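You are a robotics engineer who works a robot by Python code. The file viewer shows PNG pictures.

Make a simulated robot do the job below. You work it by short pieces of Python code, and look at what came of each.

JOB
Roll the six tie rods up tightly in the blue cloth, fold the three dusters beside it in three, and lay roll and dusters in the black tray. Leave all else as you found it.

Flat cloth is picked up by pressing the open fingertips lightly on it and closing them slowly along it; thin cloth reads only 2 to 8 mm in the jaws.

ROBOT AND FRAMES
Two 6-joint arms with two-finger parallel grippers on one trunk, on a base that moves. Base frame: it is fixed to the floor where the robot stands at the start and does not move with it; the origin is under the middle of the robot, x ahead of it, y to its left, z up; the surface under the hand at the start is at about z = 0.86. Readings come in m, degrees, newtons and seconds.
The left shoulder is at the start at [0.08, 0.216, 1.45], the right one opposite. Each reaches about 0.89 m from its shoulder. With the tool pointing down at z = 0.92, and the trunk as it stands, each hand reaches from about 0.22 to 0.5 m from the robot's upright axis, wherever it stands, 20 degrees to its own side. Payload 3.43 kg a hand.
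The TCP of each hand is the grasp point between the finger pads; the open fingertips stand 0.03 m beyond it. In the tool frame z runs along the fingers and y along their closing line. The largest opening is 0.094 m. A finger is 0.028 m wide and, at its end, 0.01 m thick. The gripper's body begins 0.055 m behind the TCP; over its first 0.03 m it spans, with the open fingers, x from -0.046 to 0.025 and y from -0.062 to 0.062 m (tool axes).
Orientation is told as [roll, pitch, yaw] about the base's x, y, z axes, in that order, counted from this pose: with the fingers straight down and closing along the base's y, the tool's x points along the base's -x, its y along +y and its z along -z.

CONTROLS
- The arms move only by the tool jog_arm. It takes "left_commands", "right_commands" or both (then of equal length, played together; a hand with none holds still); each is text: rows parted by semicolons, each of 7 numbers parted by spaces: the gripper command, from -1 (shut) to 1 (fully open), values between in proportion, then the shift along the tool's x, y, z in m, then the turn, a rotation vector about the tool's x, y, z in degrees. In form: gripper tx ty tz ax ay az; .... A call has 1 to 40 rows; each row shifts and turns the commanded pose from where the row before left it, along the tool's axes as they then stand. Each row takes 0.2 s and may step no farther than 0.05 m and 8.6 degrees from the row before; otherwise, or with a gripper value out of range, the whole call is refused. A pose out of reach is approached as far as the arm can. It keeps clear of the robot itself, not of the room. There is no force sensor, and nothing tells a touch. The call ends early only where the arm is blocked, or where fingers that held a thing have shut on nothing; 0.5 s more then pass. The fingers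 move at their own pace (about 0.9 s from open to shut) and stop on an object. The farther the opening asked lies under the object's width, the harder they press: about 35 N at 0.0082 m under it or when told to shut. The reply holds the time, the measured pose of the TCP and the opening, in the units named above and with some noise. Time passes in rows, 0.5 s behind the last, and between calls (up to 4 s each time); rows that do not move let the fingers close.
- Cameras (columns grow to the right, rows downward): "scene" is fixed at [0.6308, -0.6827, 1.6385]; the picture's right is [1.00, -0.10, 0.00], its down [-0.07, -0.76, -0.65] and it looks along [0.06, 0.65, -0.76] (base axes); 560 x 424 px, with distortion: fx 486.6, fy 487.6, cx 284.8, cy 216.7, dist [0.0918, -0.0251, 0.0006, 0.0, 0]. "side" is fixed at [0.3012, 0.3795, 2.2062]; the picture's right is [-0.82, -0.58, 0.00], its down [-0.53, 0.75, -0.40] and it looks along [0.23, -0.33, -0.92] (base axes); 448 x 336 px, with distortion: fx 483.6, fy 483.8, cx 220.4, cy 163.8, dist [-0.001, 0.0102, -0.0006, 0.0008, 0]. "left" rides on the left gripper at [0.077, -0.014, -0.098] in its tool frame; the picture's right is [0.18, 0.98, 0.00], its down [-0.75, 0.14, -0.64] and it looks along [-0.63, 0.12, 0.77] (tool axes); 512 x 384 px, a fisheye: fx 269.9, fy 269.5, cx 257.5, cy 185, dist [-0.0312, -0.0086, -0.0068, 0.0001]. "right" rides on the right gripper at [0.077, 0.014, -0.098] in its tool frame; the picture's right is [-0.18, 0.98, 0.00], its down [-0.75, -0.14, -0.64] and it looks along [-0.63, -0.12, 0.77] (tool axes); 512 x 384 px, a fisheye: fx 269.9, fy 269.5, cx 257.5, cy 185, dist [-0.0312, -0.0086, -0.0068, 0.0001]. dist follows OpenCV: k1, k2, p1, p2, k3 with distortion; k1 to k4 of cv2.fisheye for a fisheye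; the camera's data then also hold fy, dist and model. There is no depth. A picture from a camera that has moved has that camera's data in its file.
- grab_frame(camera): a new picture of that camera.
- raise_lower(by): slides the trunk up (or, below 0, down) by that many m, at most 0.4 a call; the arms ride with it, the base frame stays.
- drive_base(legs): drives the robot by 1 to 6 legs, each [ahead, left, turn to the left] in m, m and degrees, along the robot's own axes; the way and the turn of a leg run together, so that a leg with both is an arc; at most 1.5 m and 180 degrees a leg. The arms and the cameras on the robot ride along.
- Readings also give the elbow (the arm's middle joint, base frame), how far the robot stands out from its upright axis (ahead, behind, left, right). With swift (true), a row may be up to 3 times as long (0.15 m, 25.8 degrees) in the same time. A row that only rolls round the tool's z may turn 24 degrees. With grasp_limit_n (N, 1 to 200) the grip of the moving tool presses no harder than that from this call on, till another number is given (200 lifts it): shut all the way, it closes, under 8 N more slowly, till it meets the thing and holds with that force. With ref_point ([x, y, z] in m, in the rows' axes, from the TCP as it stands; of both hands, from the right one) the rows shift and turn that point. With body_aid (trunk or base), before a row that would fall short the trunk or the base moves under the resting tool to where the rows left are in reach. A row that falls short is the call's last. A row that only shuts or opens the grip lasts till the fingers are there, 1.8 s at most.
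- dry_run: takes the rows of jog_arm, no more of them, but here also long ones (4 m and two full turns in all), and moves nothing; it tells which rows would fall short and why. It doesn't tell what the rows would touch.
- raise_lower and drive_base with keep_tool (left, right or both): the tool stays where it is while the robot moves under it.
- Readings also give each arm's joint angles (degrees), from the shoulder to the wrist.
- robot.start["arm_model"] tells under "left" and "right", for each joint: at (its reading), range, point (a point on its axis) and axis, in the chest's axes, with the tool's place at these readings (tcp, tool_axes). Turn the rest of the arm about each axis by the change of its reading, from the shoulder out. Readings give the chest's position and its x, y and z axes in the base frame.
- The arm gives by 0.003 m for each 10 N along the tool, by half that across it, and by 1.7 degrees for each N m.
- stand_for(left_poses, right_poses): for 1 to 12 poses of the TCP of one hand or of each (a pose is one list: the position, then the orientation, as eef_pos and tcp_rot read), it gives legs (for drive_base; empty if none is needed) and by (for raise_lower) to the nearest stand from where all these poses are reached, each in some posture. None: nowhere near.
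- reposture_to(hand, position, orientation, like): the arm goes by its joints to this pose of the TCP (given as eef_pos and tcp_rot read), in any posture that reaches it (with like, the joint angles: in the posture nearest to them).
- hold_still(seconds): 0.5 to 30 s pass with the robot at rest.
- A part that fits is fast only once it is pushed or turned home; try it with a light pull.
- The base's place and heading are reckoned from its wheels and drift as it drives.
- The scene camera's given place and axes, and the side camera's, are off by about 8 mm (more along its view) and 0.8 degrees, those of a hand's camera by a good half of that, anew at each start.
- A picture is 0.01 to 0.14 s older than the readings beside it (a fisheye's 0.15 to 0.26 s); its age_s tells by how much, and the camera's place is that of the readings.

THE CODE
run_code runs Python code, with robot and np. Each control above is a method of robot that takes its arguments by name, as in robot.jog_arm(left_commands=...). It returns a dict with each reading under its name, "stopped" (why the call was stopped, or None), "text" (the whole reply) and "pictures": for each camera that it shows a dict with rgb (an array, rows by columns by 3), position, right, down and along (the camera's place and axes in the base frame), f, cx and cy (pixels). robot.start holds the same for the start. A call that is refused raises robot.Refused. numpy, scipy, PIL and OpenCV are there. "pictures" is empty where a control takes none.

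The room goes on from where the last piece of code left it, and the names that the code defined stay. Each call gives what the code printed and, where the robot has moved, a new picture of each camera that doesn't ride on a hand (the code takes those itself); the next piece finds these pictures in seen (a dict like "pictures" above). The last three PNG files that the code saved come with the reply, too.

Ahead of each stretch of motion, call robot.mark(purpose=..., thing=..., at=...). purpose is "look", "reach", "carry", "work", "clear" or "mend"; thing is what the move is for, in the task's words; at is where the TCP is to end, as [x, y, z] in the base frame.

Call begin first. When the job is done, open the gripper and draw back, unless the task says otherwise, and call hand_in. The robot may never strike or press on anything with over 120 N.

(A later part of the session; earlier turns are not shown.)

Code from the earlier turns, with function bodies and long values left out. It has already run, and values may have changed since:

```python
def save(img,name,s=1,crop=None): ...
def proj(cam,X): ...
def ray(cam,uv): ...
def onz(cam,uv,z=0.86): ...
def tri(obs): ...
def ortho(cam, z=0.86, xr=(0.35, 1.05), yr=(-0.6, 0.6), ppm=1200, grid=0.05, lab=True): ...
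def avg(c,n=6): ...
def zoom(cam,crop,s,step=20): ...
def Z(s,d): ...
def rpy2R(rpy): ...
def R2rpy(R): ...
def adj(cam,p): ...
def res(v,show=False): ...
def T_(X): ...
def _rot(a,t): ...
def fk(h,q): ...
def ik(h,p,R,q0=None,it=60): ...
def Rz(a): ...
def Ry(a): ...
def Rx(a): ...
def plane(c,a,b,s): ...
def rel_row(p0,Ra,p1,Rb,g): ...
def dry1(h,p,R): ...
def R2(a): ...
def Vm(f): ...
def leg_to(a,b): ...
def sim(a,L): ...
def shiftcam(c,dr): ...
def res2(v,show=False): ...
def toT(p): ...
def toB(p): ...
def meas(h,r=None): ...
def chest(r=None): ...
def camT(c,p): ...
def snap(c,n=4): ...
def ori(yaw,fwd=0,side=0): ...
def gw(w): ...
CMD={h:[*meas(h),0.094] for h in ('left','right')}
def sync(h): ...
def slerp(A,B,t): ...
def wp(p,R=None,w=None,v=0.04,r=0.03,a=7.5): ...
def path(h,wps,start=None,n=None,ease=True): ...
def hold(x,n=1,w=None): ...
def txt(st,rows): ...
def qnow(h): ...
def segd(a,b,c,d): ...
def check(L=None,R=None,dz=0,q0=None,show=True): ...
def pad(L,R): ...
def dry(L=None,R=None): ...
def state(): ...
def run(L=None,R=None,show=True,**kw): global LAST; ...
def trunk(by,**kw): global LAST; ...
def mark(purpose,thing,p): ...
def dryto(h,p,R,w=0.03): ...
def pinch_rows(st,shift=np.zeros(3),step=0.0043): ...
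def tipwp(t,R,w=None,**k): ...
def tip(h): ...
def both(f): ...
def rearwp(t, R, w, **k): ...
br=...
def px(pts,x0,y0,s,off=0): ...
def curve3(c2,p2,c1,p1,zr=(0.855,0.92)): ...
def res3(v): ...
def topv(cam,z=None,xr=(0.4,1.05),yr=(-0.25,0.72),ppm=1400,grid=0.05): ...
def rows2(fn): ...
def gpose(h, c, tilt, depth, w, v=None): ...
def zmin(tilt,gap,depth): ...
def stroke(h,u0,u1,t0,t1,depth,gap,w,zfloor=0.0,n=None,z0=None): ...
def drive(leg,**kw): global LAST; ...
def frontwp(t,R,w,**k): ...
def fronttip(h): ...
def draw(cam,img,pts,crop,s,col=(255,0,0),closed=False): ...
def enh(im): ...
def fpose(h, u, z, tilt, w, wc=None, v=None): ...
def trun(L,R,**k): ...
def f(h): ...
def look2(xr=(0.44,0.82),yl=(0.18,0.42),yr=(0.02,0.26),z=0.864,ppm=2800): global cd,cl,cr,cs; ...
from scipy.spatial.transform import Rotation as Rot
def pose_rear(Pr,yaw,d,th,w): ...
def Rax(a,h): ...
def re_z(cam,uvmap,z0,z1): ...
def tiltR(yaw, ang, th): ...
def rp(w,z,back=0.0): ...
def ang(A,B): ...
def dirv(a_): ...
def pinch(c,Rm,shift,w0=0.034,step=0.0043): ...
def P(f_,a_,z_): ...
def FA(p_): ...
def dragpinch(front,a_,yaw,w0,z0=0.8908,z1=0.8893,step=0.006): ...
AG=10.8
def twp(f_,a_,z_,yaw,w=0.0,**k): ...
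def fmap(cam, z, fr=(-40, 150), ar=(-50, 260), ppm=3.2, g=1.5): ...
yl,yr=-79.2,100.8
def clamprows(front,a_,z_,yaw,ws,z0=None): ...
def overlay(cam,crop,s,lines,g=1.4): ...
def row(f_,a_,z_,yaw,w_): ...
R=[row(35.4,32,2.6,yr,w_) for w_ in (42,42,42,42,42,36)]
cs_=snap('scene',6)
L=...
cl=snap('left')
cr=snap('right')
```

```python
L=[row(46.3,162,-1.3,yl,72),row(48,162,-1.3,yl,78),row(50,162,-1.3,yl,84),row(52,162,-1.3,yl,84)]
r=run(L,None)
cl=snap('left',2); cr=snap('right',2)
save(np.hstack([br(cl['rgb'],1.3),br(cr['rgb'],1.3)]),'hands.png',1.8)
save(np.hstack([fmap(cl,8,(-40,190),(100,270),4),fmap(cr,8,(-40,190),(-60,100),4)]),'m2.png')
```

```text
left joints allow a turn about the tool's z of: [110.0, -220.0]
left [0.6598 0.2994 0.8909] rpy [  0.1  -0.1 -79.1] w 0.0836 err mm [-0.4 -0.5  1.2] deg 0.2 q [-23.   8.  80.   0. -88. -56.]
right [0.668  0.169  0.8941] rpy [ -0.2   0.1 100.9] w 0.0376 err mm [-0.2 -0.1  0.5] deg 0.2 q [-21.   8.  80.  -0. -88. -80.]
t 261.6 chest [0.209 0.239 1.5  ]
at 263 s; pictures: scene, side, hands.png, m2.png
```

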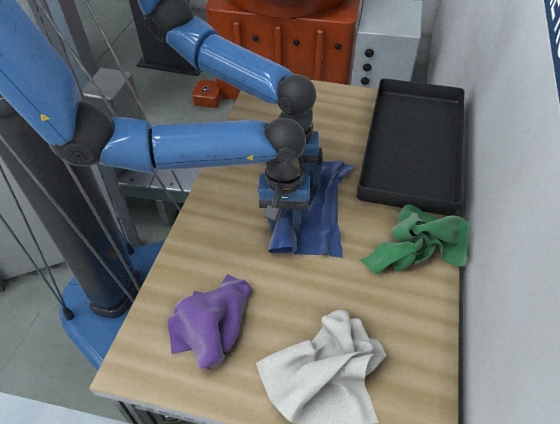

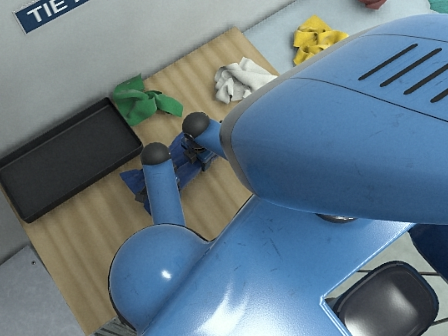

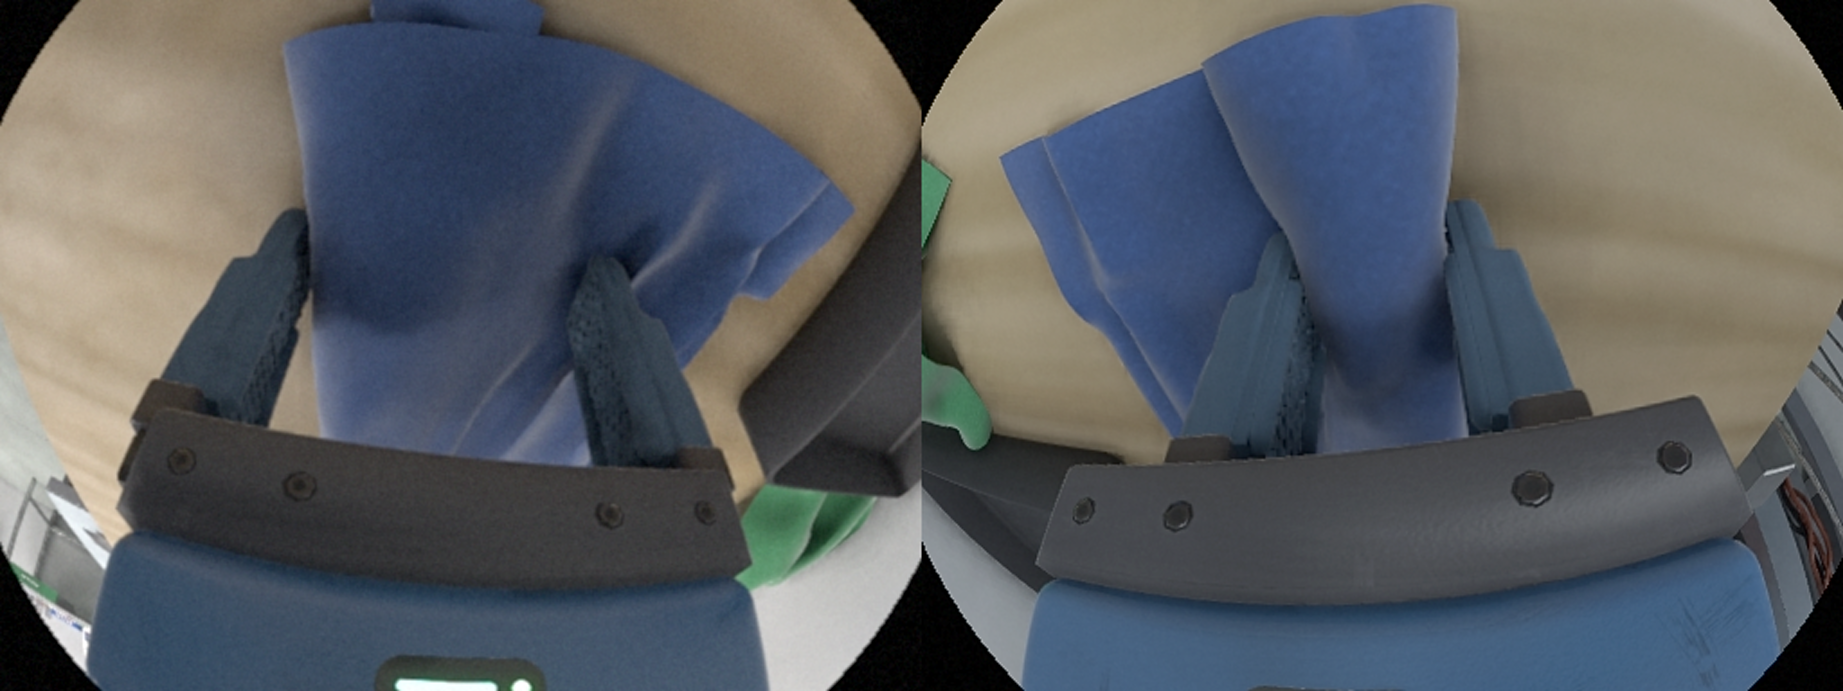

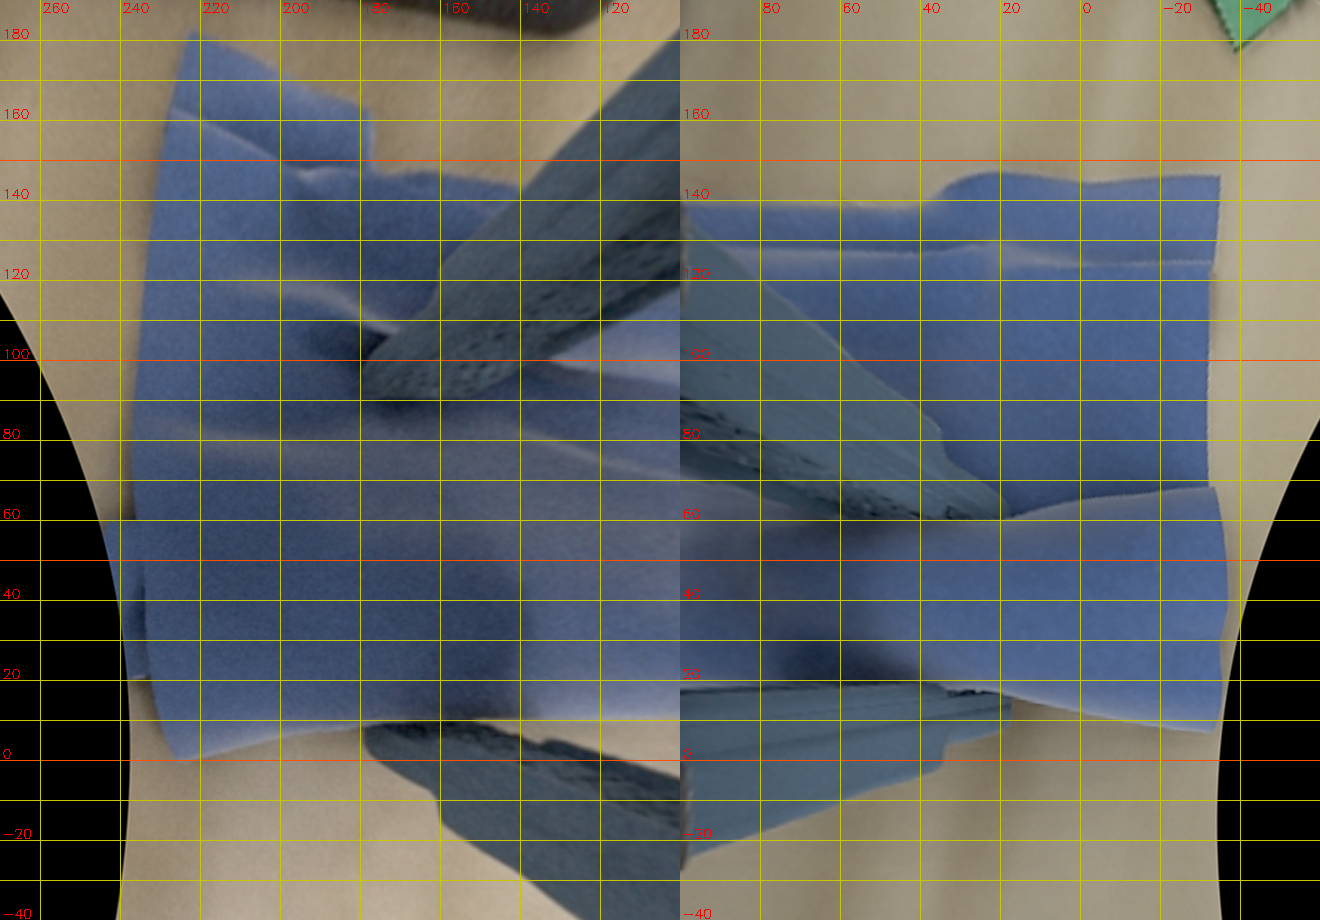

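```python
L=path('left',[twp(50,162,20,yl,0.084,v=0.02),twp(40,162,33,yl,0.066,v=0.02),twp(33.5,162,28,yl,0.057,v=0.012),twp(33.5,162,2.8,yl,0.057,v=0.008)])
print(len(L)); 
for x in L: print(np.round(FA(x[0])-[0,0,30],1),round(x[2]*1000,1))
r=run(L,None)
cl=snap('left',2); cr=snap('right',2)
save(np.hstack([br(cl['rgb'],1.3),br(cr['rgb'],1.3)]),'hands.png',1.8)
```

```text
7
[ 51.1 162.    7.9] 84.0
[ 45.9 162.   25.2] 76.6
[ 35.1 162.   28.9] 59.3
[ 33.5 162.   21.2] 57.0
[ 33.5 162.   13.8] 57.0
[ 33.5 162.    6.5] 57.0
[ 33.5 162.    2.8] 57.0
left joints allow a turn about the tool's z of: [110.0, -220.0]
left [0.642  0.2967 0.8931] rpy [ -0.1  -0.1 -79.1] w 0.0627 err mm [-0.1  0.3 -0.7] deg 0.2 q [-24.   5.  84.   0. -89. -55.]
right [0.6683 0.169  0.8938] rpy [ -0.2   0.1 101. ] w 0.0376 err mm [-0.  -0.1  0.2] deg 0.3 q [-21.   8.  80.  -0. -88. -80.]
t 269.4 chest [0.21  0.239 1.5  ]
at 271 s; pictures: scene, side, hands.png
```

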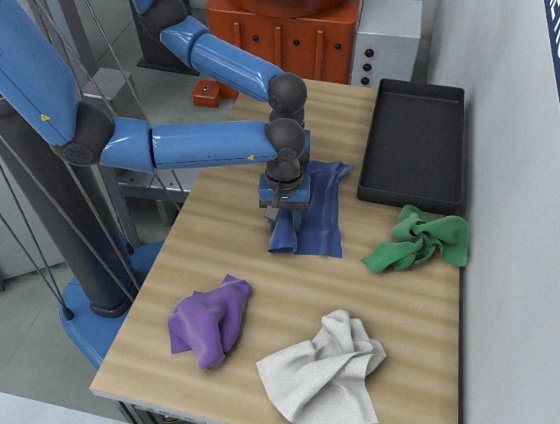

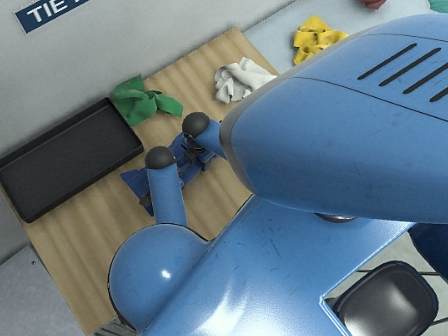

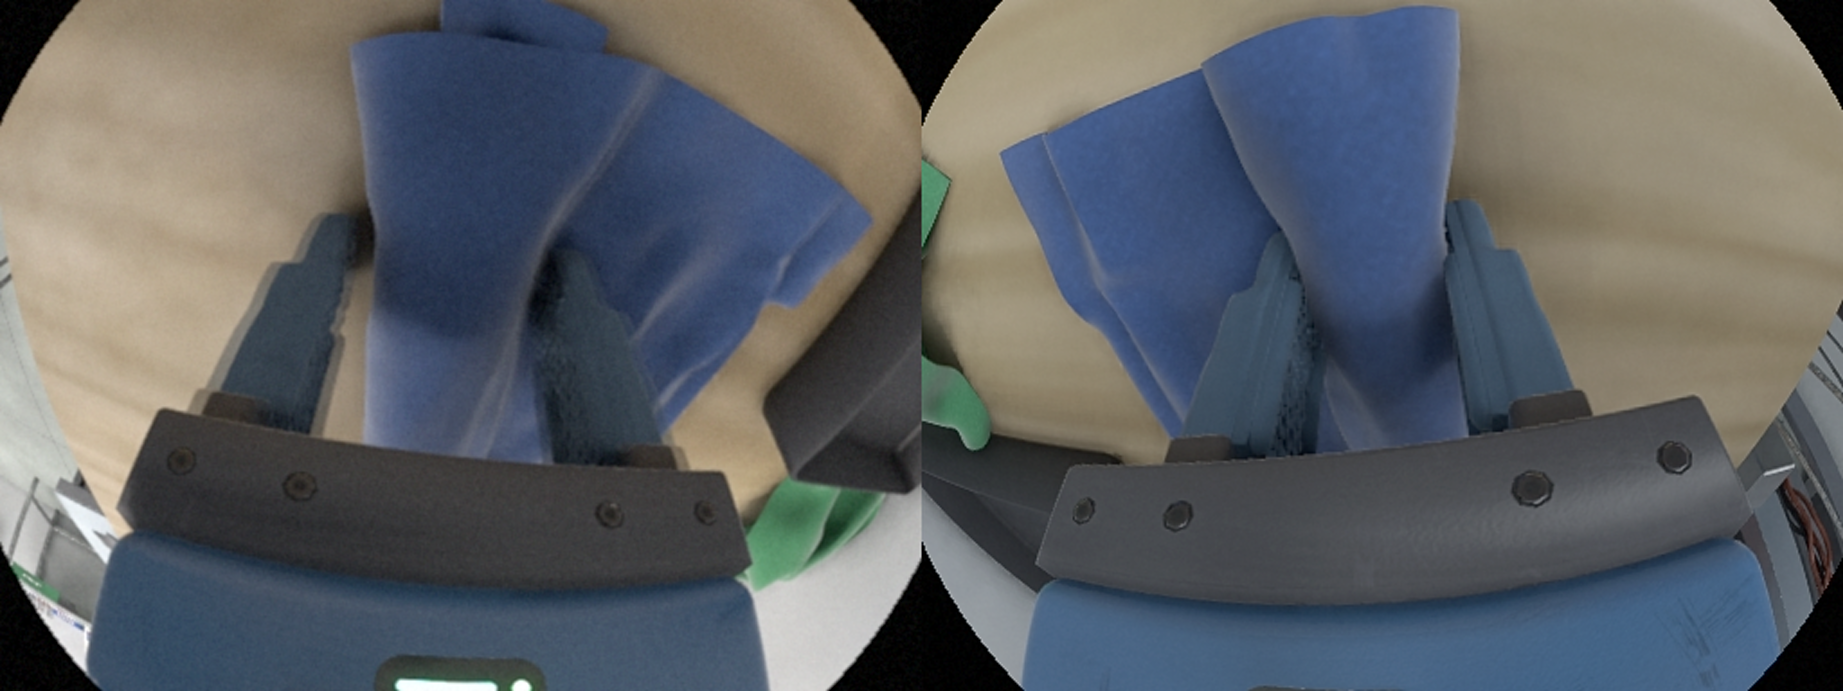

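```python
mark('work','tie rods in the blue cloth',P(35.4,162,32.6))
L=[row(35,162,2.6,yl,48),row(35.4,162,2.6,yl,36)]
r=run(L,None)
r=robot.hold_still(seconds=0.8); print(r['left_width'],r['right_width'])
cl=snap('left',2); cr=snap('right',2)
save(np.hstack([br(cl['rgb'],1.3),br(cr['rgb'],1.3)]),'hands.png',1.8)
save(np.hstack([fmap(cl,8,(-40,190),(100,270),4),fmap(cr,8,(-40,190),(-60,100),4)]),'m2.png')
cs_=snap('scene',4)
save(zoom(cs_,(230,150,370,270),8),'sc.png')
```

```text
left joints allow a turn about the tool's z of: [110.0, -220.0]
left [0.6441 0.2968 0.8934] rpy [ -0.   -0.1 -79.1] w 0.0376 err mm [ 0.2 -0.  -0.2] deg 0.1 q [-24.   6.  83.   0. -89. -55.]
right [0.6682 0.1689 0.894 ] rpy [ -0.2   0.1 101. ] w 0.0376 err mm [-0.1 -0.1  0.4] deg 0.3 q [-21.   8.  80.  -0. -88. -80.]
t 273.2 chest [0.209 0.239 1.5  ]
0.0376 0.0376
at 279 s; pictures: scene, side, hands.png, m2.png, sc.png
```

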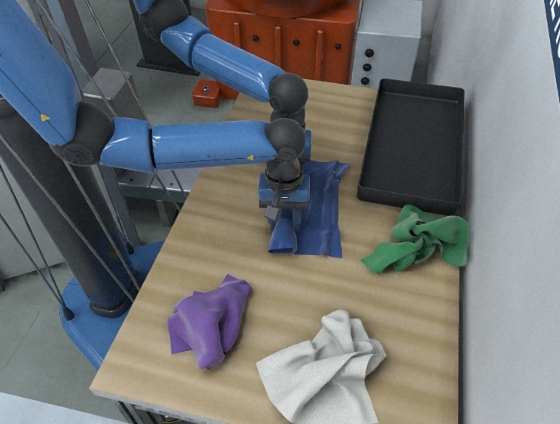

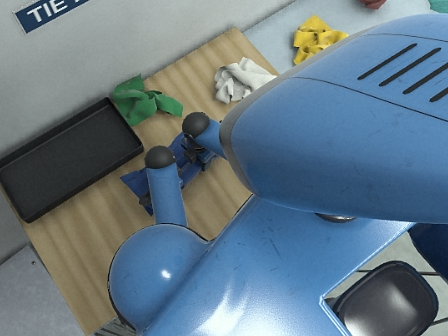

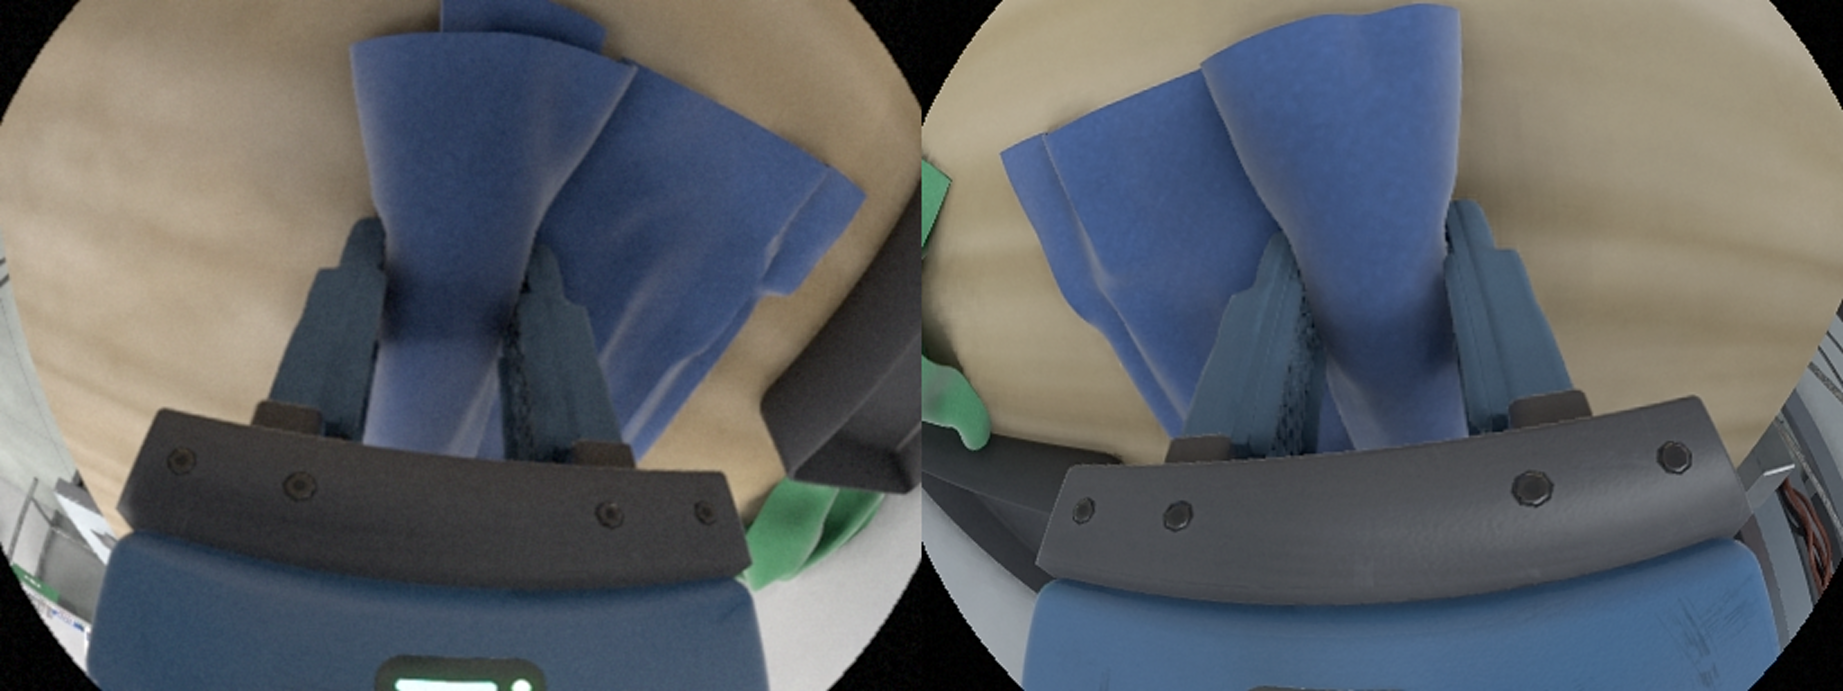

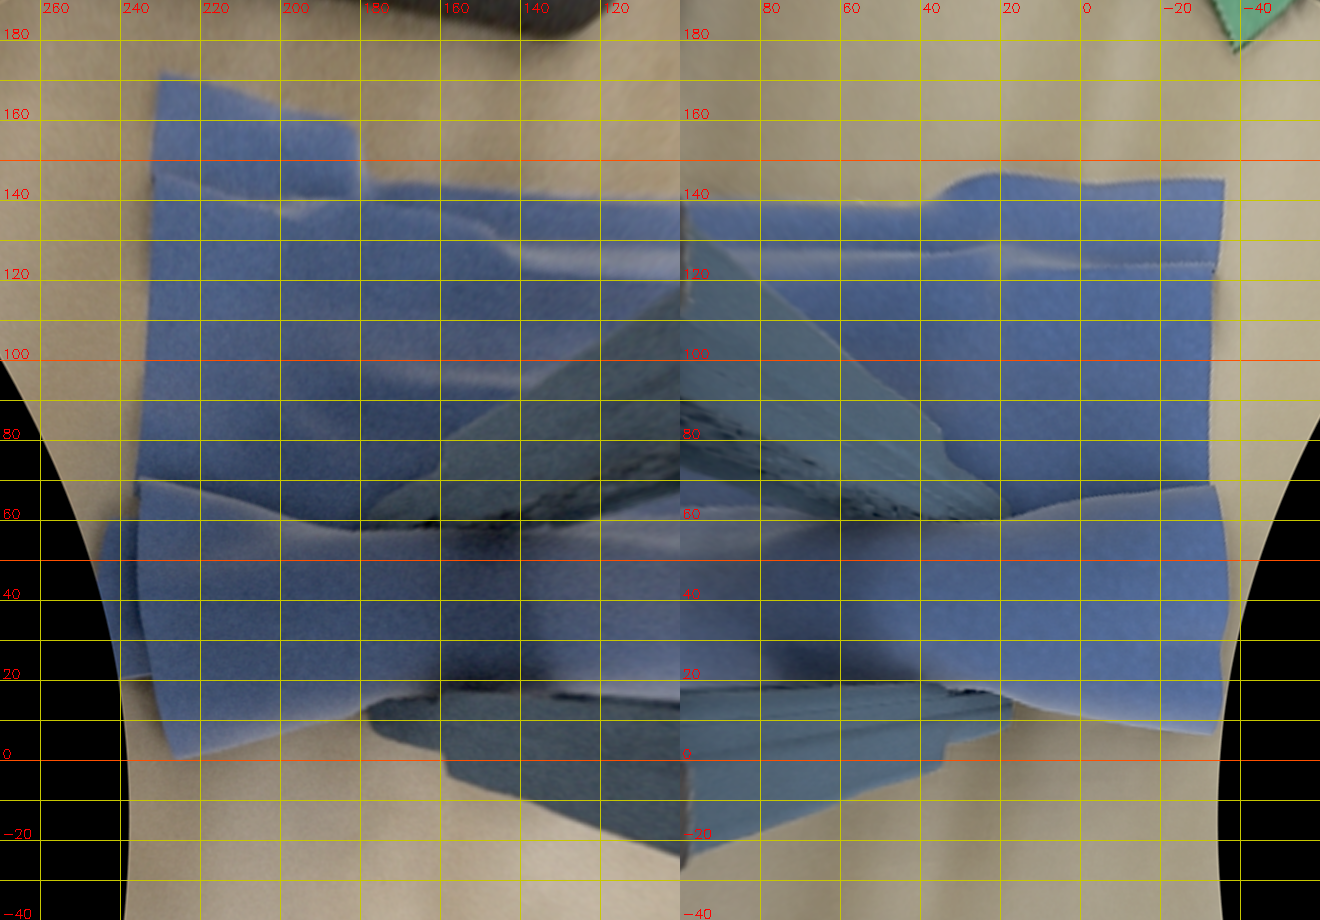

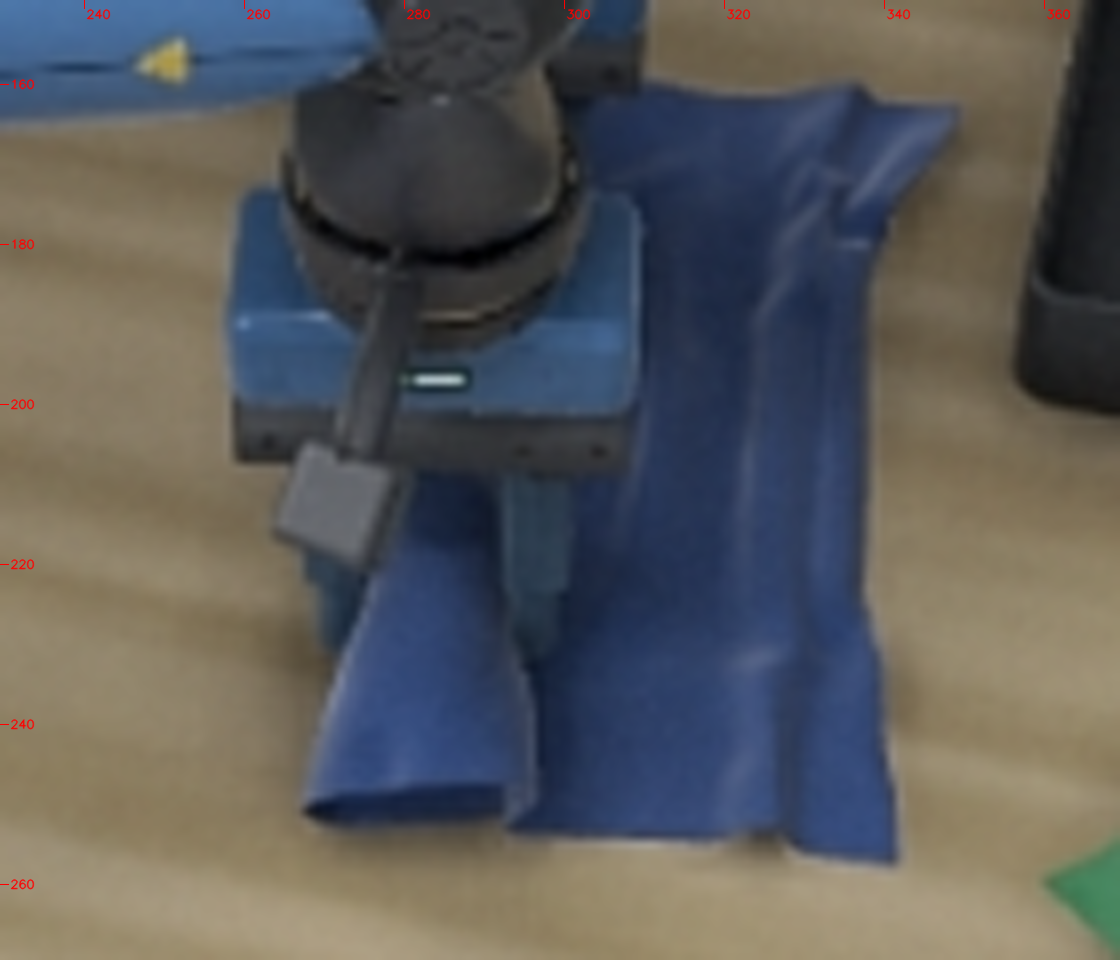

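```python
mark('work','blue cloth, drawing it tight',P(33.5,32,32.8))
R=[row(35.4,32,2.6,yr,44),row(35.4,32,2.2,yr,44),row(35.4,32,-1.3,yr,50),row(37.5,32,-1.3,yr,57),row(40.5,32,-1.3,yr,64),row(44,32,-1.3,yr,71),row(46.5,32,-1.3,yr,76),row(49,32,-1.3,yr,76),row(49,32,-1.0,yr,76)]
R+=path('right',[twp(48,32,18,yr,0.076,v=0.02),twp(39,32,33,yr,0.058,v=0.02),twp(33.5,32,28,yr,0.054,v=0.012),twp(33.5,32,2.8,yr,0.054,v=0.008)],start=R[-1])
print(len(R))
r=run(None,R,grasp_limit_n=40)
cl=snap('left',2); cr=snap('right',2)
save(np.hstack([br(cl['rgb'],1.3),br(cr['rgb'],1.3)]),'hands.png',1.8)
save(np.hstack([fmap(cl,8,(-40,190),(100,270),4),fmap(cr,8,(-40,190),(-60,100),4)]),'m2.png')
```

```text
16
right joints allow a turn about the tool's z of: [250.0, -90.0]
left [0.6442 0.2967 0.8933] rpy [ -0.1  -0.1 -79.1] w 0.0372 err mm [ 0.3 -0.1 -0.3] deg 0.2 q [-24.   6.  83.   0. -89. -55.]
right [0.6671 0.1691 0.8943] rpy [  0.2   0.1 100.5] w 0.0536 err mm [0.6 0.4 0.5] deg 0.4 q [-21.   8.  80.  -0. -88. -79.]
t 282.9 chest [0.21  0.239 1.5  ]
at 283 s; pictures: scene, side, hands.png, m2.png
```

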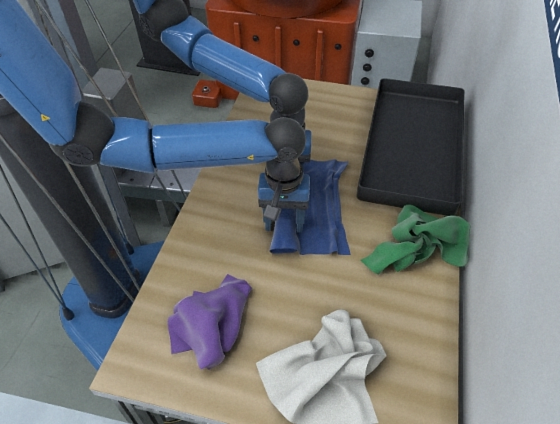

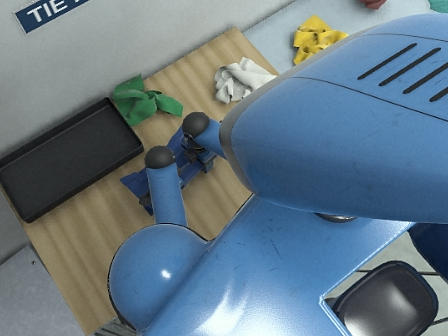

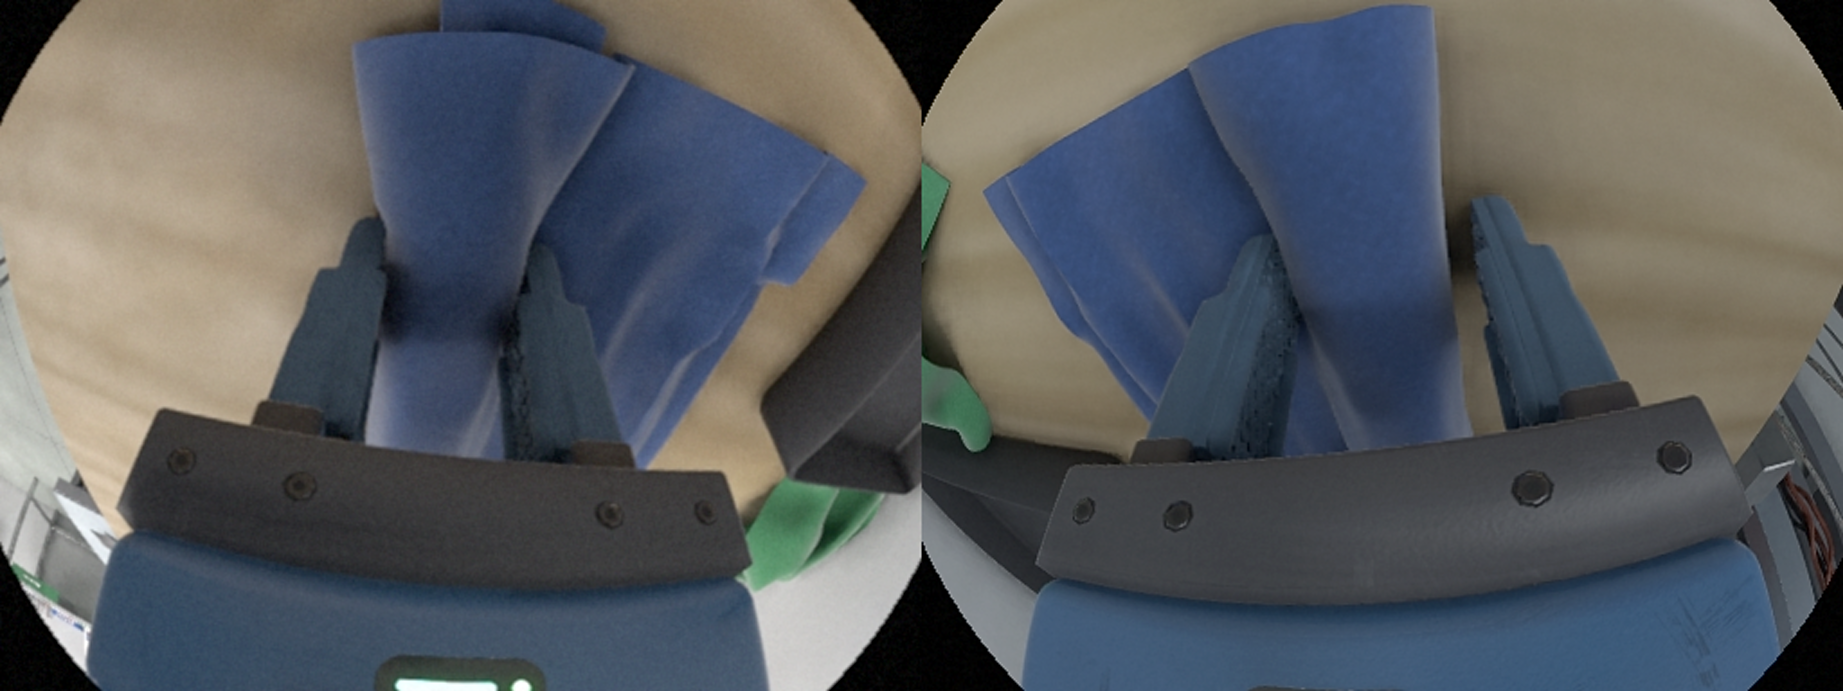

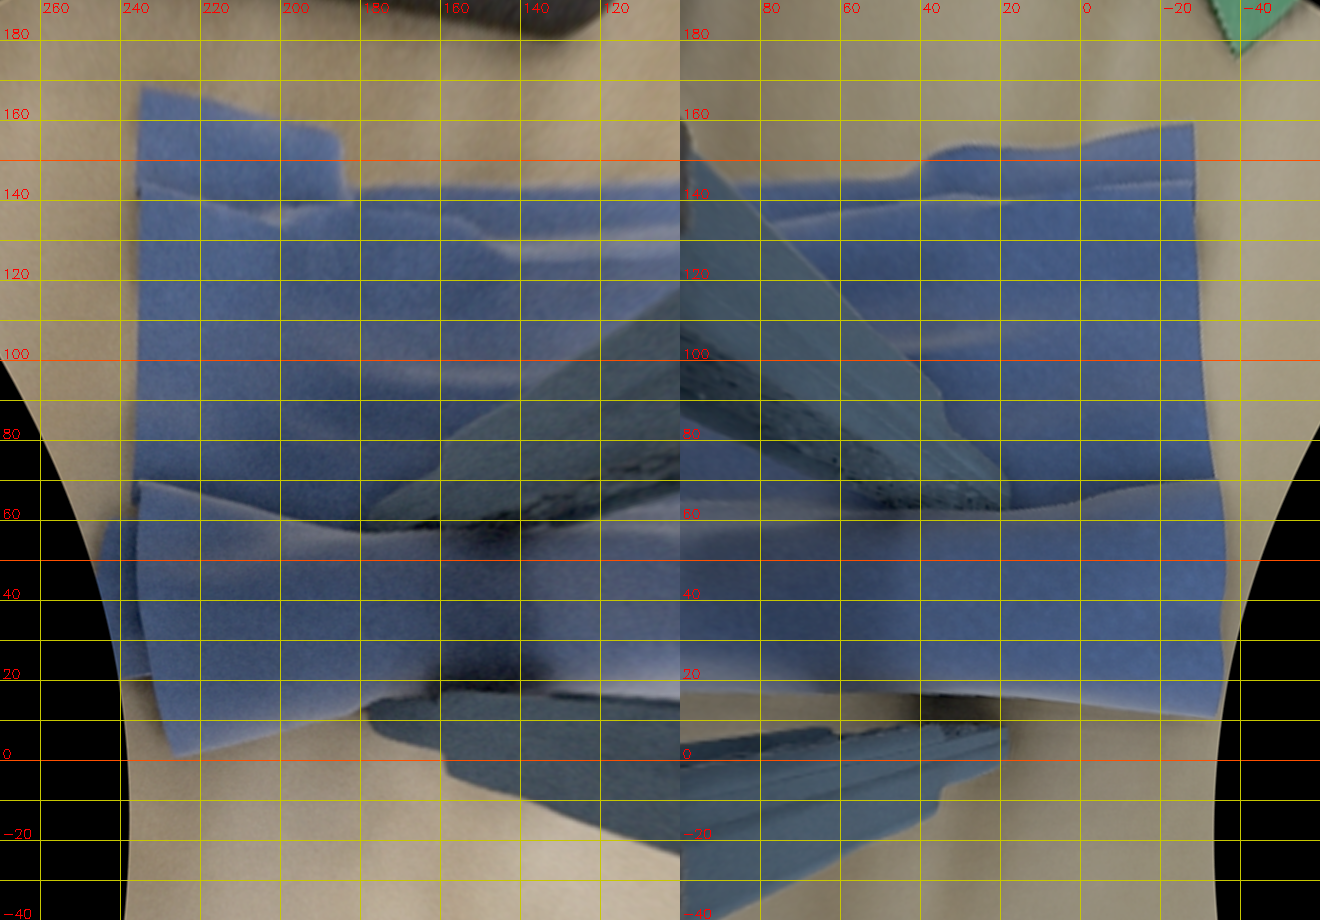

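```python
mark('work','tie rods in the blue cloth',P(35.6,32,32.6))
R=[row(35,32,2.6,yr,46),row(35.6,32,2.6,yr,39),row(35.6,32,2.6,yr,20)]
L=[row(35.4,162,2.6,yl,36),row(35.4,162,2.6,yl,36),row(35.4,162,2.6,yl,20)]
r=run(L,R,grasp_limit_n=14)
cl=snap('left',2); cr=snap('right',2)
save(np.hstack([br(cl['rgb'],1.3),br(cr['rgb'],1.3)]),'hands.png',1.8)
cs_=snap('scene',4)
save(zoom(cs_,(230,150,370,270),8),'sc.png')
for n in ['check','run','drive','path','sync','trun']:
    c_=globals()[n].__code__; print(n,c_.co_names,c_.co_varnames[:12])
```

```text
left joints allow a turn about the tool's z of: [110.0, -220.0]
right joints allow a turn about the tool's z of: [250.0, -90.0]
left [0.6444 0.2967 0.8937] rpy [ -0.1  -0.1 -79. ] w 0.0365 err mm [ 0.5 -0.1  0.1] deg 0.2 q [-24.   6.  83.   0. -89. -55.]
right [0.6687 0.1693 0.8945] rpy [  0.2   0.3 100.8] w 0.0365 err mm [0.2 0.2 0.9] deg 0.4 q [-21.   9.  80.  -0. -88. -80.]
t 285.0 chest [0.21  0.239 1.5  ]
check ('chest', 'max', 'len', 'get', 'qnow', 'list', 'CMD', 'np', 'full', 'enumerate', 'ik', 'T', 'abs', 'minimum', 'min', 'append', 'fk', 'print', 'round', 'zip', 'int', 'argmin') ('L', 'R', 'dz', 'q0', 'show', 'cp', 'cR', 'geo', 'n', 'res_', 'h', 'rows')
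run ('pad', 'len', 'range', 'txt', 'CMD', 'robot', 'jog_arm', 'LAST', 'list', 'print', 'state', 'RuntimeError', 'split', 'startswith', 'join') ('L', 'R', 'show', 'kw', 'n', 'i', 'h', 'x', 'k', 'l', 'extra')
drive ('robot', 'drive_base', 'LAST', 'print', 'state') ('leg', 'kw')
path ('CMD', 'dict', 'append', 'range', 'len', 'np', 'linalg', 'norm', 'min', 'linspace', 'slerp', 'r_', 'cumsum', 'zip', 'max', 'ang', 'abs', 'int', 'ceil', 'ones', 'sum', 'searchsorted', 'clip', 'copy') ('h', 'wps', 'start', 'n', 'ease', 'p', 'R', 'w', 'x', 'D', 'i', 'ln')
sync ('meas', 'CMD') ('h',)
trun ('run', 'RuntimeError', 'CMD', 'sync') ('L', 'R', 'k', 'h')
at 289 s; pictures: scene, side, hands.png, sc.png
```

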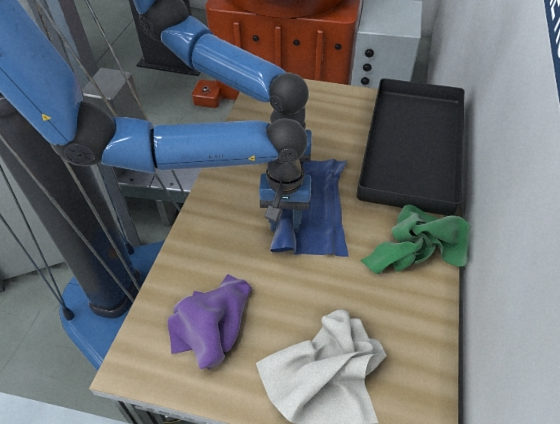

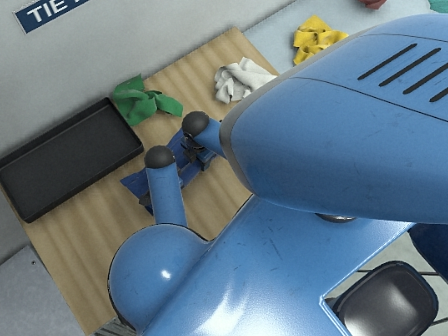

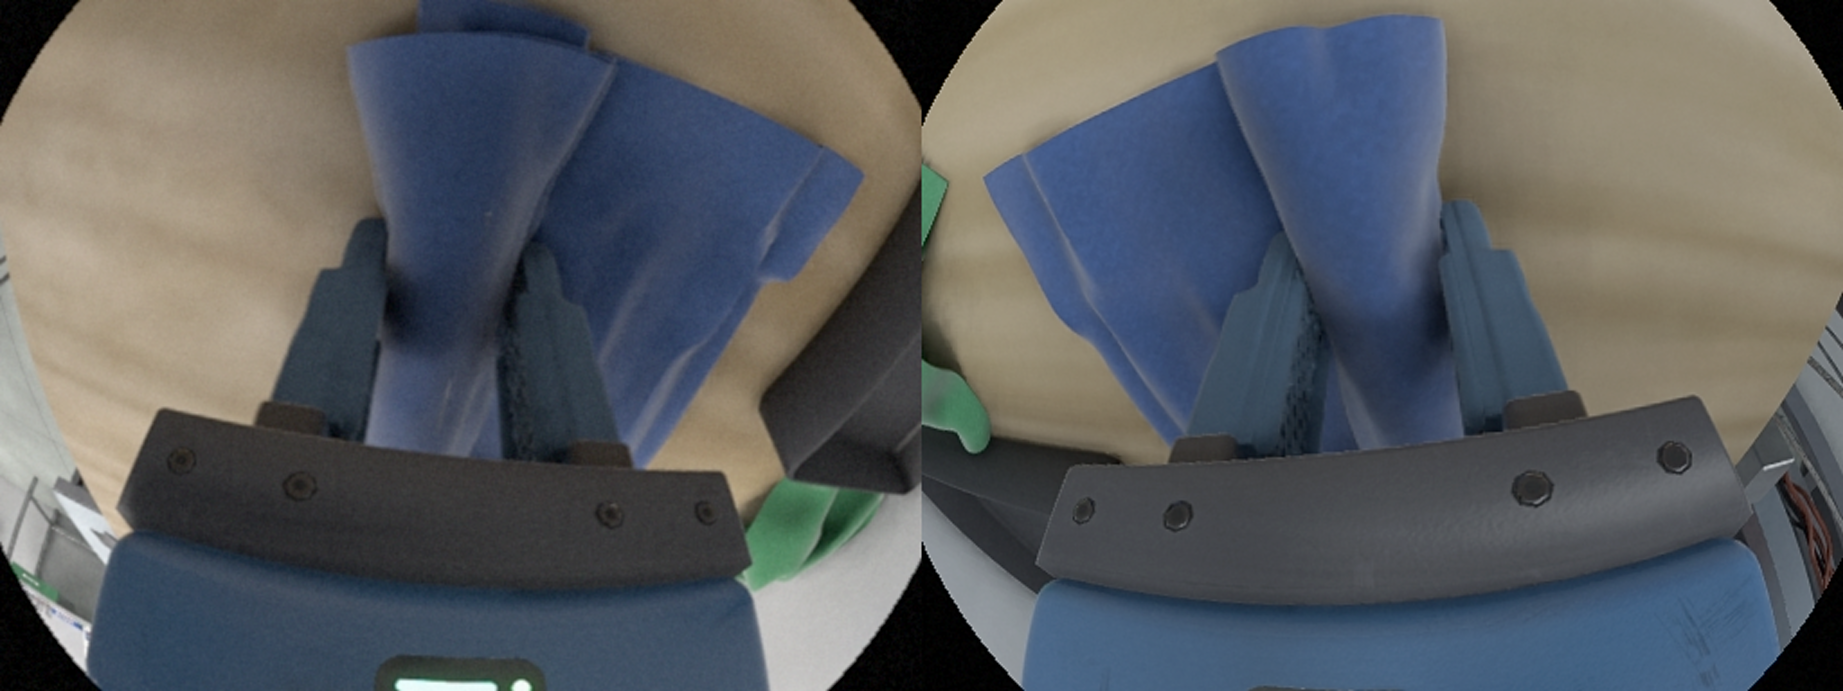

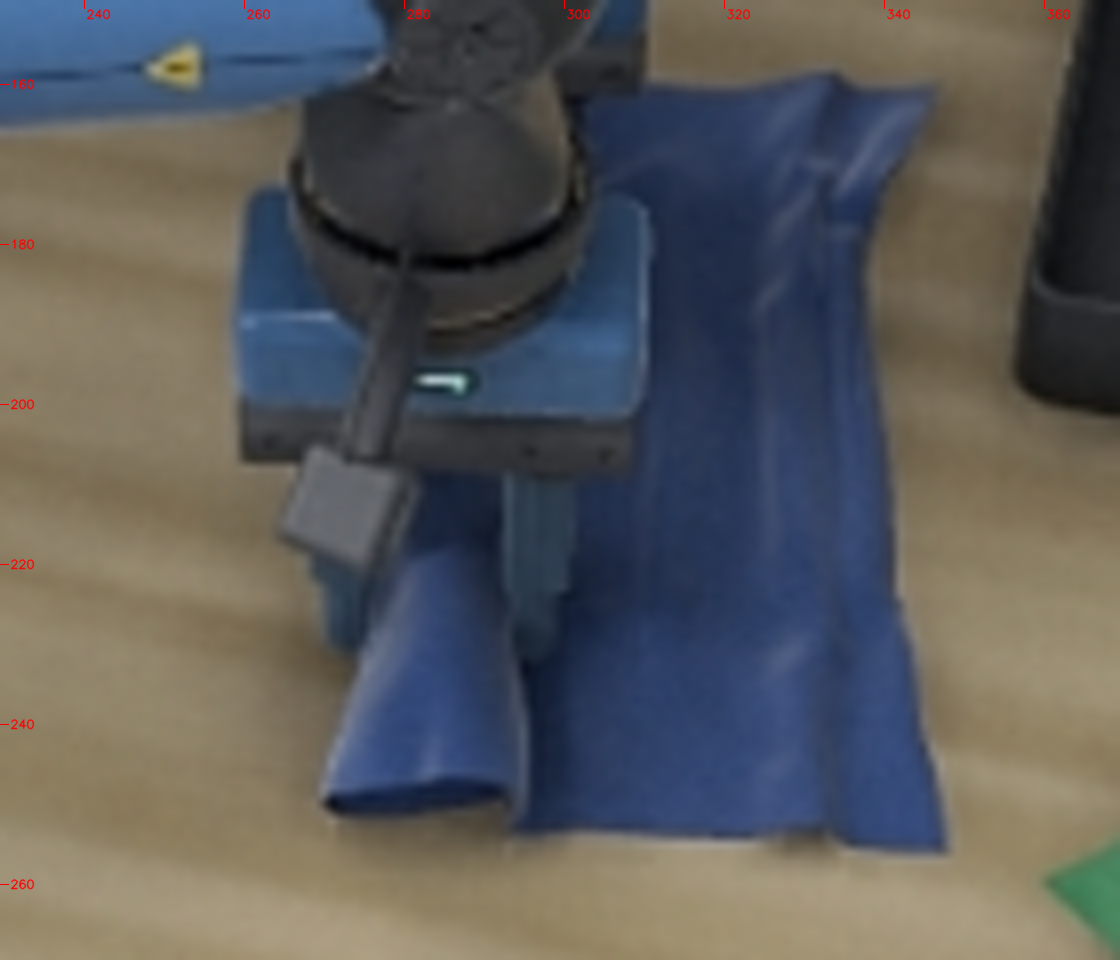

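```python
def handpose(h,c,ag,th,off=0.065,back=0.0):
    # c: point midway between the fingertips at the roll's middle; th>0: rolled toward the robot
    ax=np.array([-np.sin(np.radians(ag)),np.cos(np.radians(ag)),0.])
    Rm=Rot.from_rotvec(-np.radians(th)*ax).as_matrix()@ori(ag-90 if h=='left' else ag+90)
    return np.asarray(c)+(off if h=='left' else -off)*ax-(0.03+back)*Rm[:,2],Rm
def pairrows(keys,w=0.02):
    L=[];R=[]
    for c,ag,th in keys:
        p_,Rm=handpose('left',c,ag,th); L.append([p_,Rm,w])
        p_,Rm=handpose('right',c,ag,th); R.append([p_,Rm,w])
    return L,R
from scipy.interpolate import PchipInterpolator
def smoothkeys(K,n,ts=None):
    K=np.array(K,float)
    if ts is None: ts=np.linspace(0,1,len(K))
    s=np.linspace(0,1,n+1)[1:]; s=0.5*s+0.5*(3*s**2-2*s**3)
    Q=PchipInterpolator(ts,K)(s)
    return [(q[:3],q[3],q[4]) for q in Q]
c0=P(35.5,97,2.6); print(c0, handpose('left',c0,AG,0)[0]-CMD['left'][0], handpose('right',c0,AG,0)[0]-CMD['right'][0], np.abs(handpose('left',c0,AG,0)[1]-CMD['left'][1]).max())
K=[[*c0,AG,0],[c0[0],c0[1],0.885,AG,0],[0.63,0.236,0.945,5,4],[0.595,0.239,0.982,0,10]]
L,R=pairrows(smoothkeys(K,8)); check(L,R)
# relative test of the later poses (base frame as now)
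for th in (0,55):
    for x_ in (0.52,0.44):
        c=np.array([0.21+x_,0.239,0.863+0.03*np.sin(np.radians(th))])
        for thl,thr in ((th,0),(0,th)):
            l0=handpose('left',c,0,thl); r0=handpose('right',c,0,thr)
            Lx=path('left',[wp(l0[0],l0[1],0.04)],n=14); Rx=path('right',[wp(r0[0],r0[1],0.04)],n=14)
            print(th,x_,thl,thr); check(Lx,Rx)
print(robot.grab_frame(camera='left')['left_width'] if 'left_width' in robot.grab_frame(camera='left') else '')
```

```text
[0.6562 0.2329 0.8636] [0.0001 0.     0.    ] [-0.0001 -0.      0.    ] 0.0
left n 8 margins [ 77.  59.  30. 159.  13. 110.] bad [] maxstep 9 q end [ -30.   -7.  117.   -5. -102.  -62.]
right n 8 margins [ 77.  59.  29. 159.  13.  92.] bad [] maxstep 10 q end [ -30.   -7.  118.   -5. -102.  -62.]
arm clearance 0.026 at row 0
0 0.52 0 0
left n 14 margins [ 83.  72.  62. 164.  26. 101.] bad [] maxstep 2 q end [-19.  19.  64.  -0. -84. -71.]
right n 14 margins [ 86.  75.  63. 164.  27.  93.] bad [] maxstep 1 q end [-19.  19.  65.   0. -84. -71.]
arm clearance 0.026 at row 6
Traceback (most recent call last):
  File "code137", line 28, in <module>
    l0=handpose('left',c,0,thl); r0=handpose('right',c,0,thr)
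  File "code137", line 5, in handpose
    Rm=Rot.from_rotvec(-np.radians(th)*ax).as_matrix()@ori(ag-90 if h=='left' else ag+90)
                                                       ~~~^^^^^^^^^^^^^^^^^^^^^^^^^^^^^^^
  File "code13", line 20, in ori
    def ori(yaw,fwd=0,side=0): return Rx(side)@Ry(-fwd)@Rz(yaw)@R0   # fwd>0: fingers point ahead; side>0: fingers point left
                                      ~~^^^^^^
TypeError: 'list' object is not callable
at 289 s; pictures: none, as the robot has not moved
```

```python
print(np.round(Ry(90),2),np.round(Rz(90),2))
def Rx(a): return Rot.from_euler('x',a,degrees=True).as_matrix()
print(np.round(ori(0,0,20)[:,2],2))
for th in (55,):
    for x_ in (0.52,0.44):
        c=np.array([0.21+x_,0.239,0.863+0.03*np.sin(np.radians(th))])
        for thl,thr in ((th,0),(0,th),(th,th)):
            l0=handpose('left',c,0,thl); r0=handpose('right',c,0,thr)
            LL=path('left',[wp(l0[0],l0[1],0.04)],n=14); RR=path('right',[wp(r0[0],r0[1],0.04)],n=14)
            print(th,x_,thl,thr); check(LL,RR)
```

```text
[[ 0.  0.  1.]
 [ 0.  1.  0.]
 [-1.  0.  0.]] [[ 0. -1.  0.]
 [ 1.  0.  0.]
 [ 0.  0.  1.]]
[ 0.    0.34 -0.94]
55 0.52 55 0
left n 14 margins [ 76.  59.  57. 116.  28. 117.] bad [] maxstep 7 q end [-31.  -7.  83. -48. -35. -29.]
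right n 14 margins [ 86.  75.  68. 164.  26.  93.] bad [] maxstep 1 q end [-19.  18.  70.   0. -89. -71.]
arm clearance 0.027 at row 0
55 0.52 0 55
left n 14 margins [ 83.  72.  64. 164.  26. 101.] bad [] maxstep 1 q end [-19.  18.  70.  -0. -89. -71.]
right n 14 margins [ 76.  59.  57. 116.  29.  93.] bad [] maxstep 9 q end [-31.  -7.  83. -48. -35. -29.]
arm clearance 0.025 at row 0
55 0.52 55 55
left n 14 margins [ 76.  59.  57. 116.  28. 117.] bad [] maxstep 7 q end [-31.  -7.  83. -48. -35. -29.]
right n 14 margins [ 76.  59.  57. 116.  29.  93.] bad [] maxstep 9 q end [-31.  -7.  83. -48. -35. -29.]
arm clearance 0.025 at row 6
55 0.44 55 0
left n 14 margins [ 65.  49.  51. 110.  28. 117.] bad [] maxstep 8 q end [-42. -17.  92. -54. -42. -17.]
right n 14 margins [ 84.  71.  59. 164.  22.  93.] bad [] maxstep 1 q end [-23.   5.  88.   0. -93. -67.]
arm clearance 0.027 at row 0
55 0.44 0 55
left n 14 margins [ 83.  71.  59. 164.  22. 105.] bad [] maxstep 1 q end [-23.   6.  88.  -0. -93. -67.]
right n 14 margins [ 65.  49.  51. 110.  29.  93.] bad [] maxstep 10 q end [-42. -17.  92. -54. -42. -17.]
arm clearance 0.025 at row 0
55 0.44 55 55
left n 14 margins [ 65.  49.  51. 110.  28. 117.] bad [] maxstep 8 q end [-42. -17.  92. -54. -42. -17.]
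right n 14 margins [ 65.  49.  51. 110.  29.  93.] bad [] maxstep 10 q end [-42. -17.  92. -54. -42. -17.]
arm clearance 0.025 at row 6
at 289 s; pictures: none, as the robot has not moved
```

```python
mark('work','blue cloth roll, winding the tail under',np.array([0.595,0.239,1.012]))
K=[[*c0,AG,0],[c0[0]-0.002,c0[1],0.893,AG-1,0]]
L,R=pairrows(smoothkeys(K,4))
r=run(L,R)
cl=snap('left',2); cr=snap('right',2)
save(np.hstack([br(cl['rgb'],1.3),br(cr['rgb'],1.3)]),'hands.png',1.8)
cs_=snap('scene',4)
save(zoom(cs_,(230,140,370,270),8),'sc.png')
```

```text
left joints allow a turn about the tool's z of: [110.0, -220.0]
right joints allow a turn about the tool's z of: [250.0, -90.0]
left [0.6433 0.2969 0.9222] rpy [ -0.2  -0.1 -80. ] w 0.0353 err mm [ 0.2 -0.1 -0.8] deg 0.3 q [-24.   5.  89.   0. -94. -56.]
right [0.6659 0.1691 0.9225] rpy [ 0.3  0.  99.9] w 0.0361 err mm [ 0.6  0.2 -0.5] deg 0.3 q [-21.   8.  86.   0. -94. -79.]
t 290.4 chest [0.21  0.239 1.5  ]
at 294 s; pictures: scene, side, hands.png, sc.png
```

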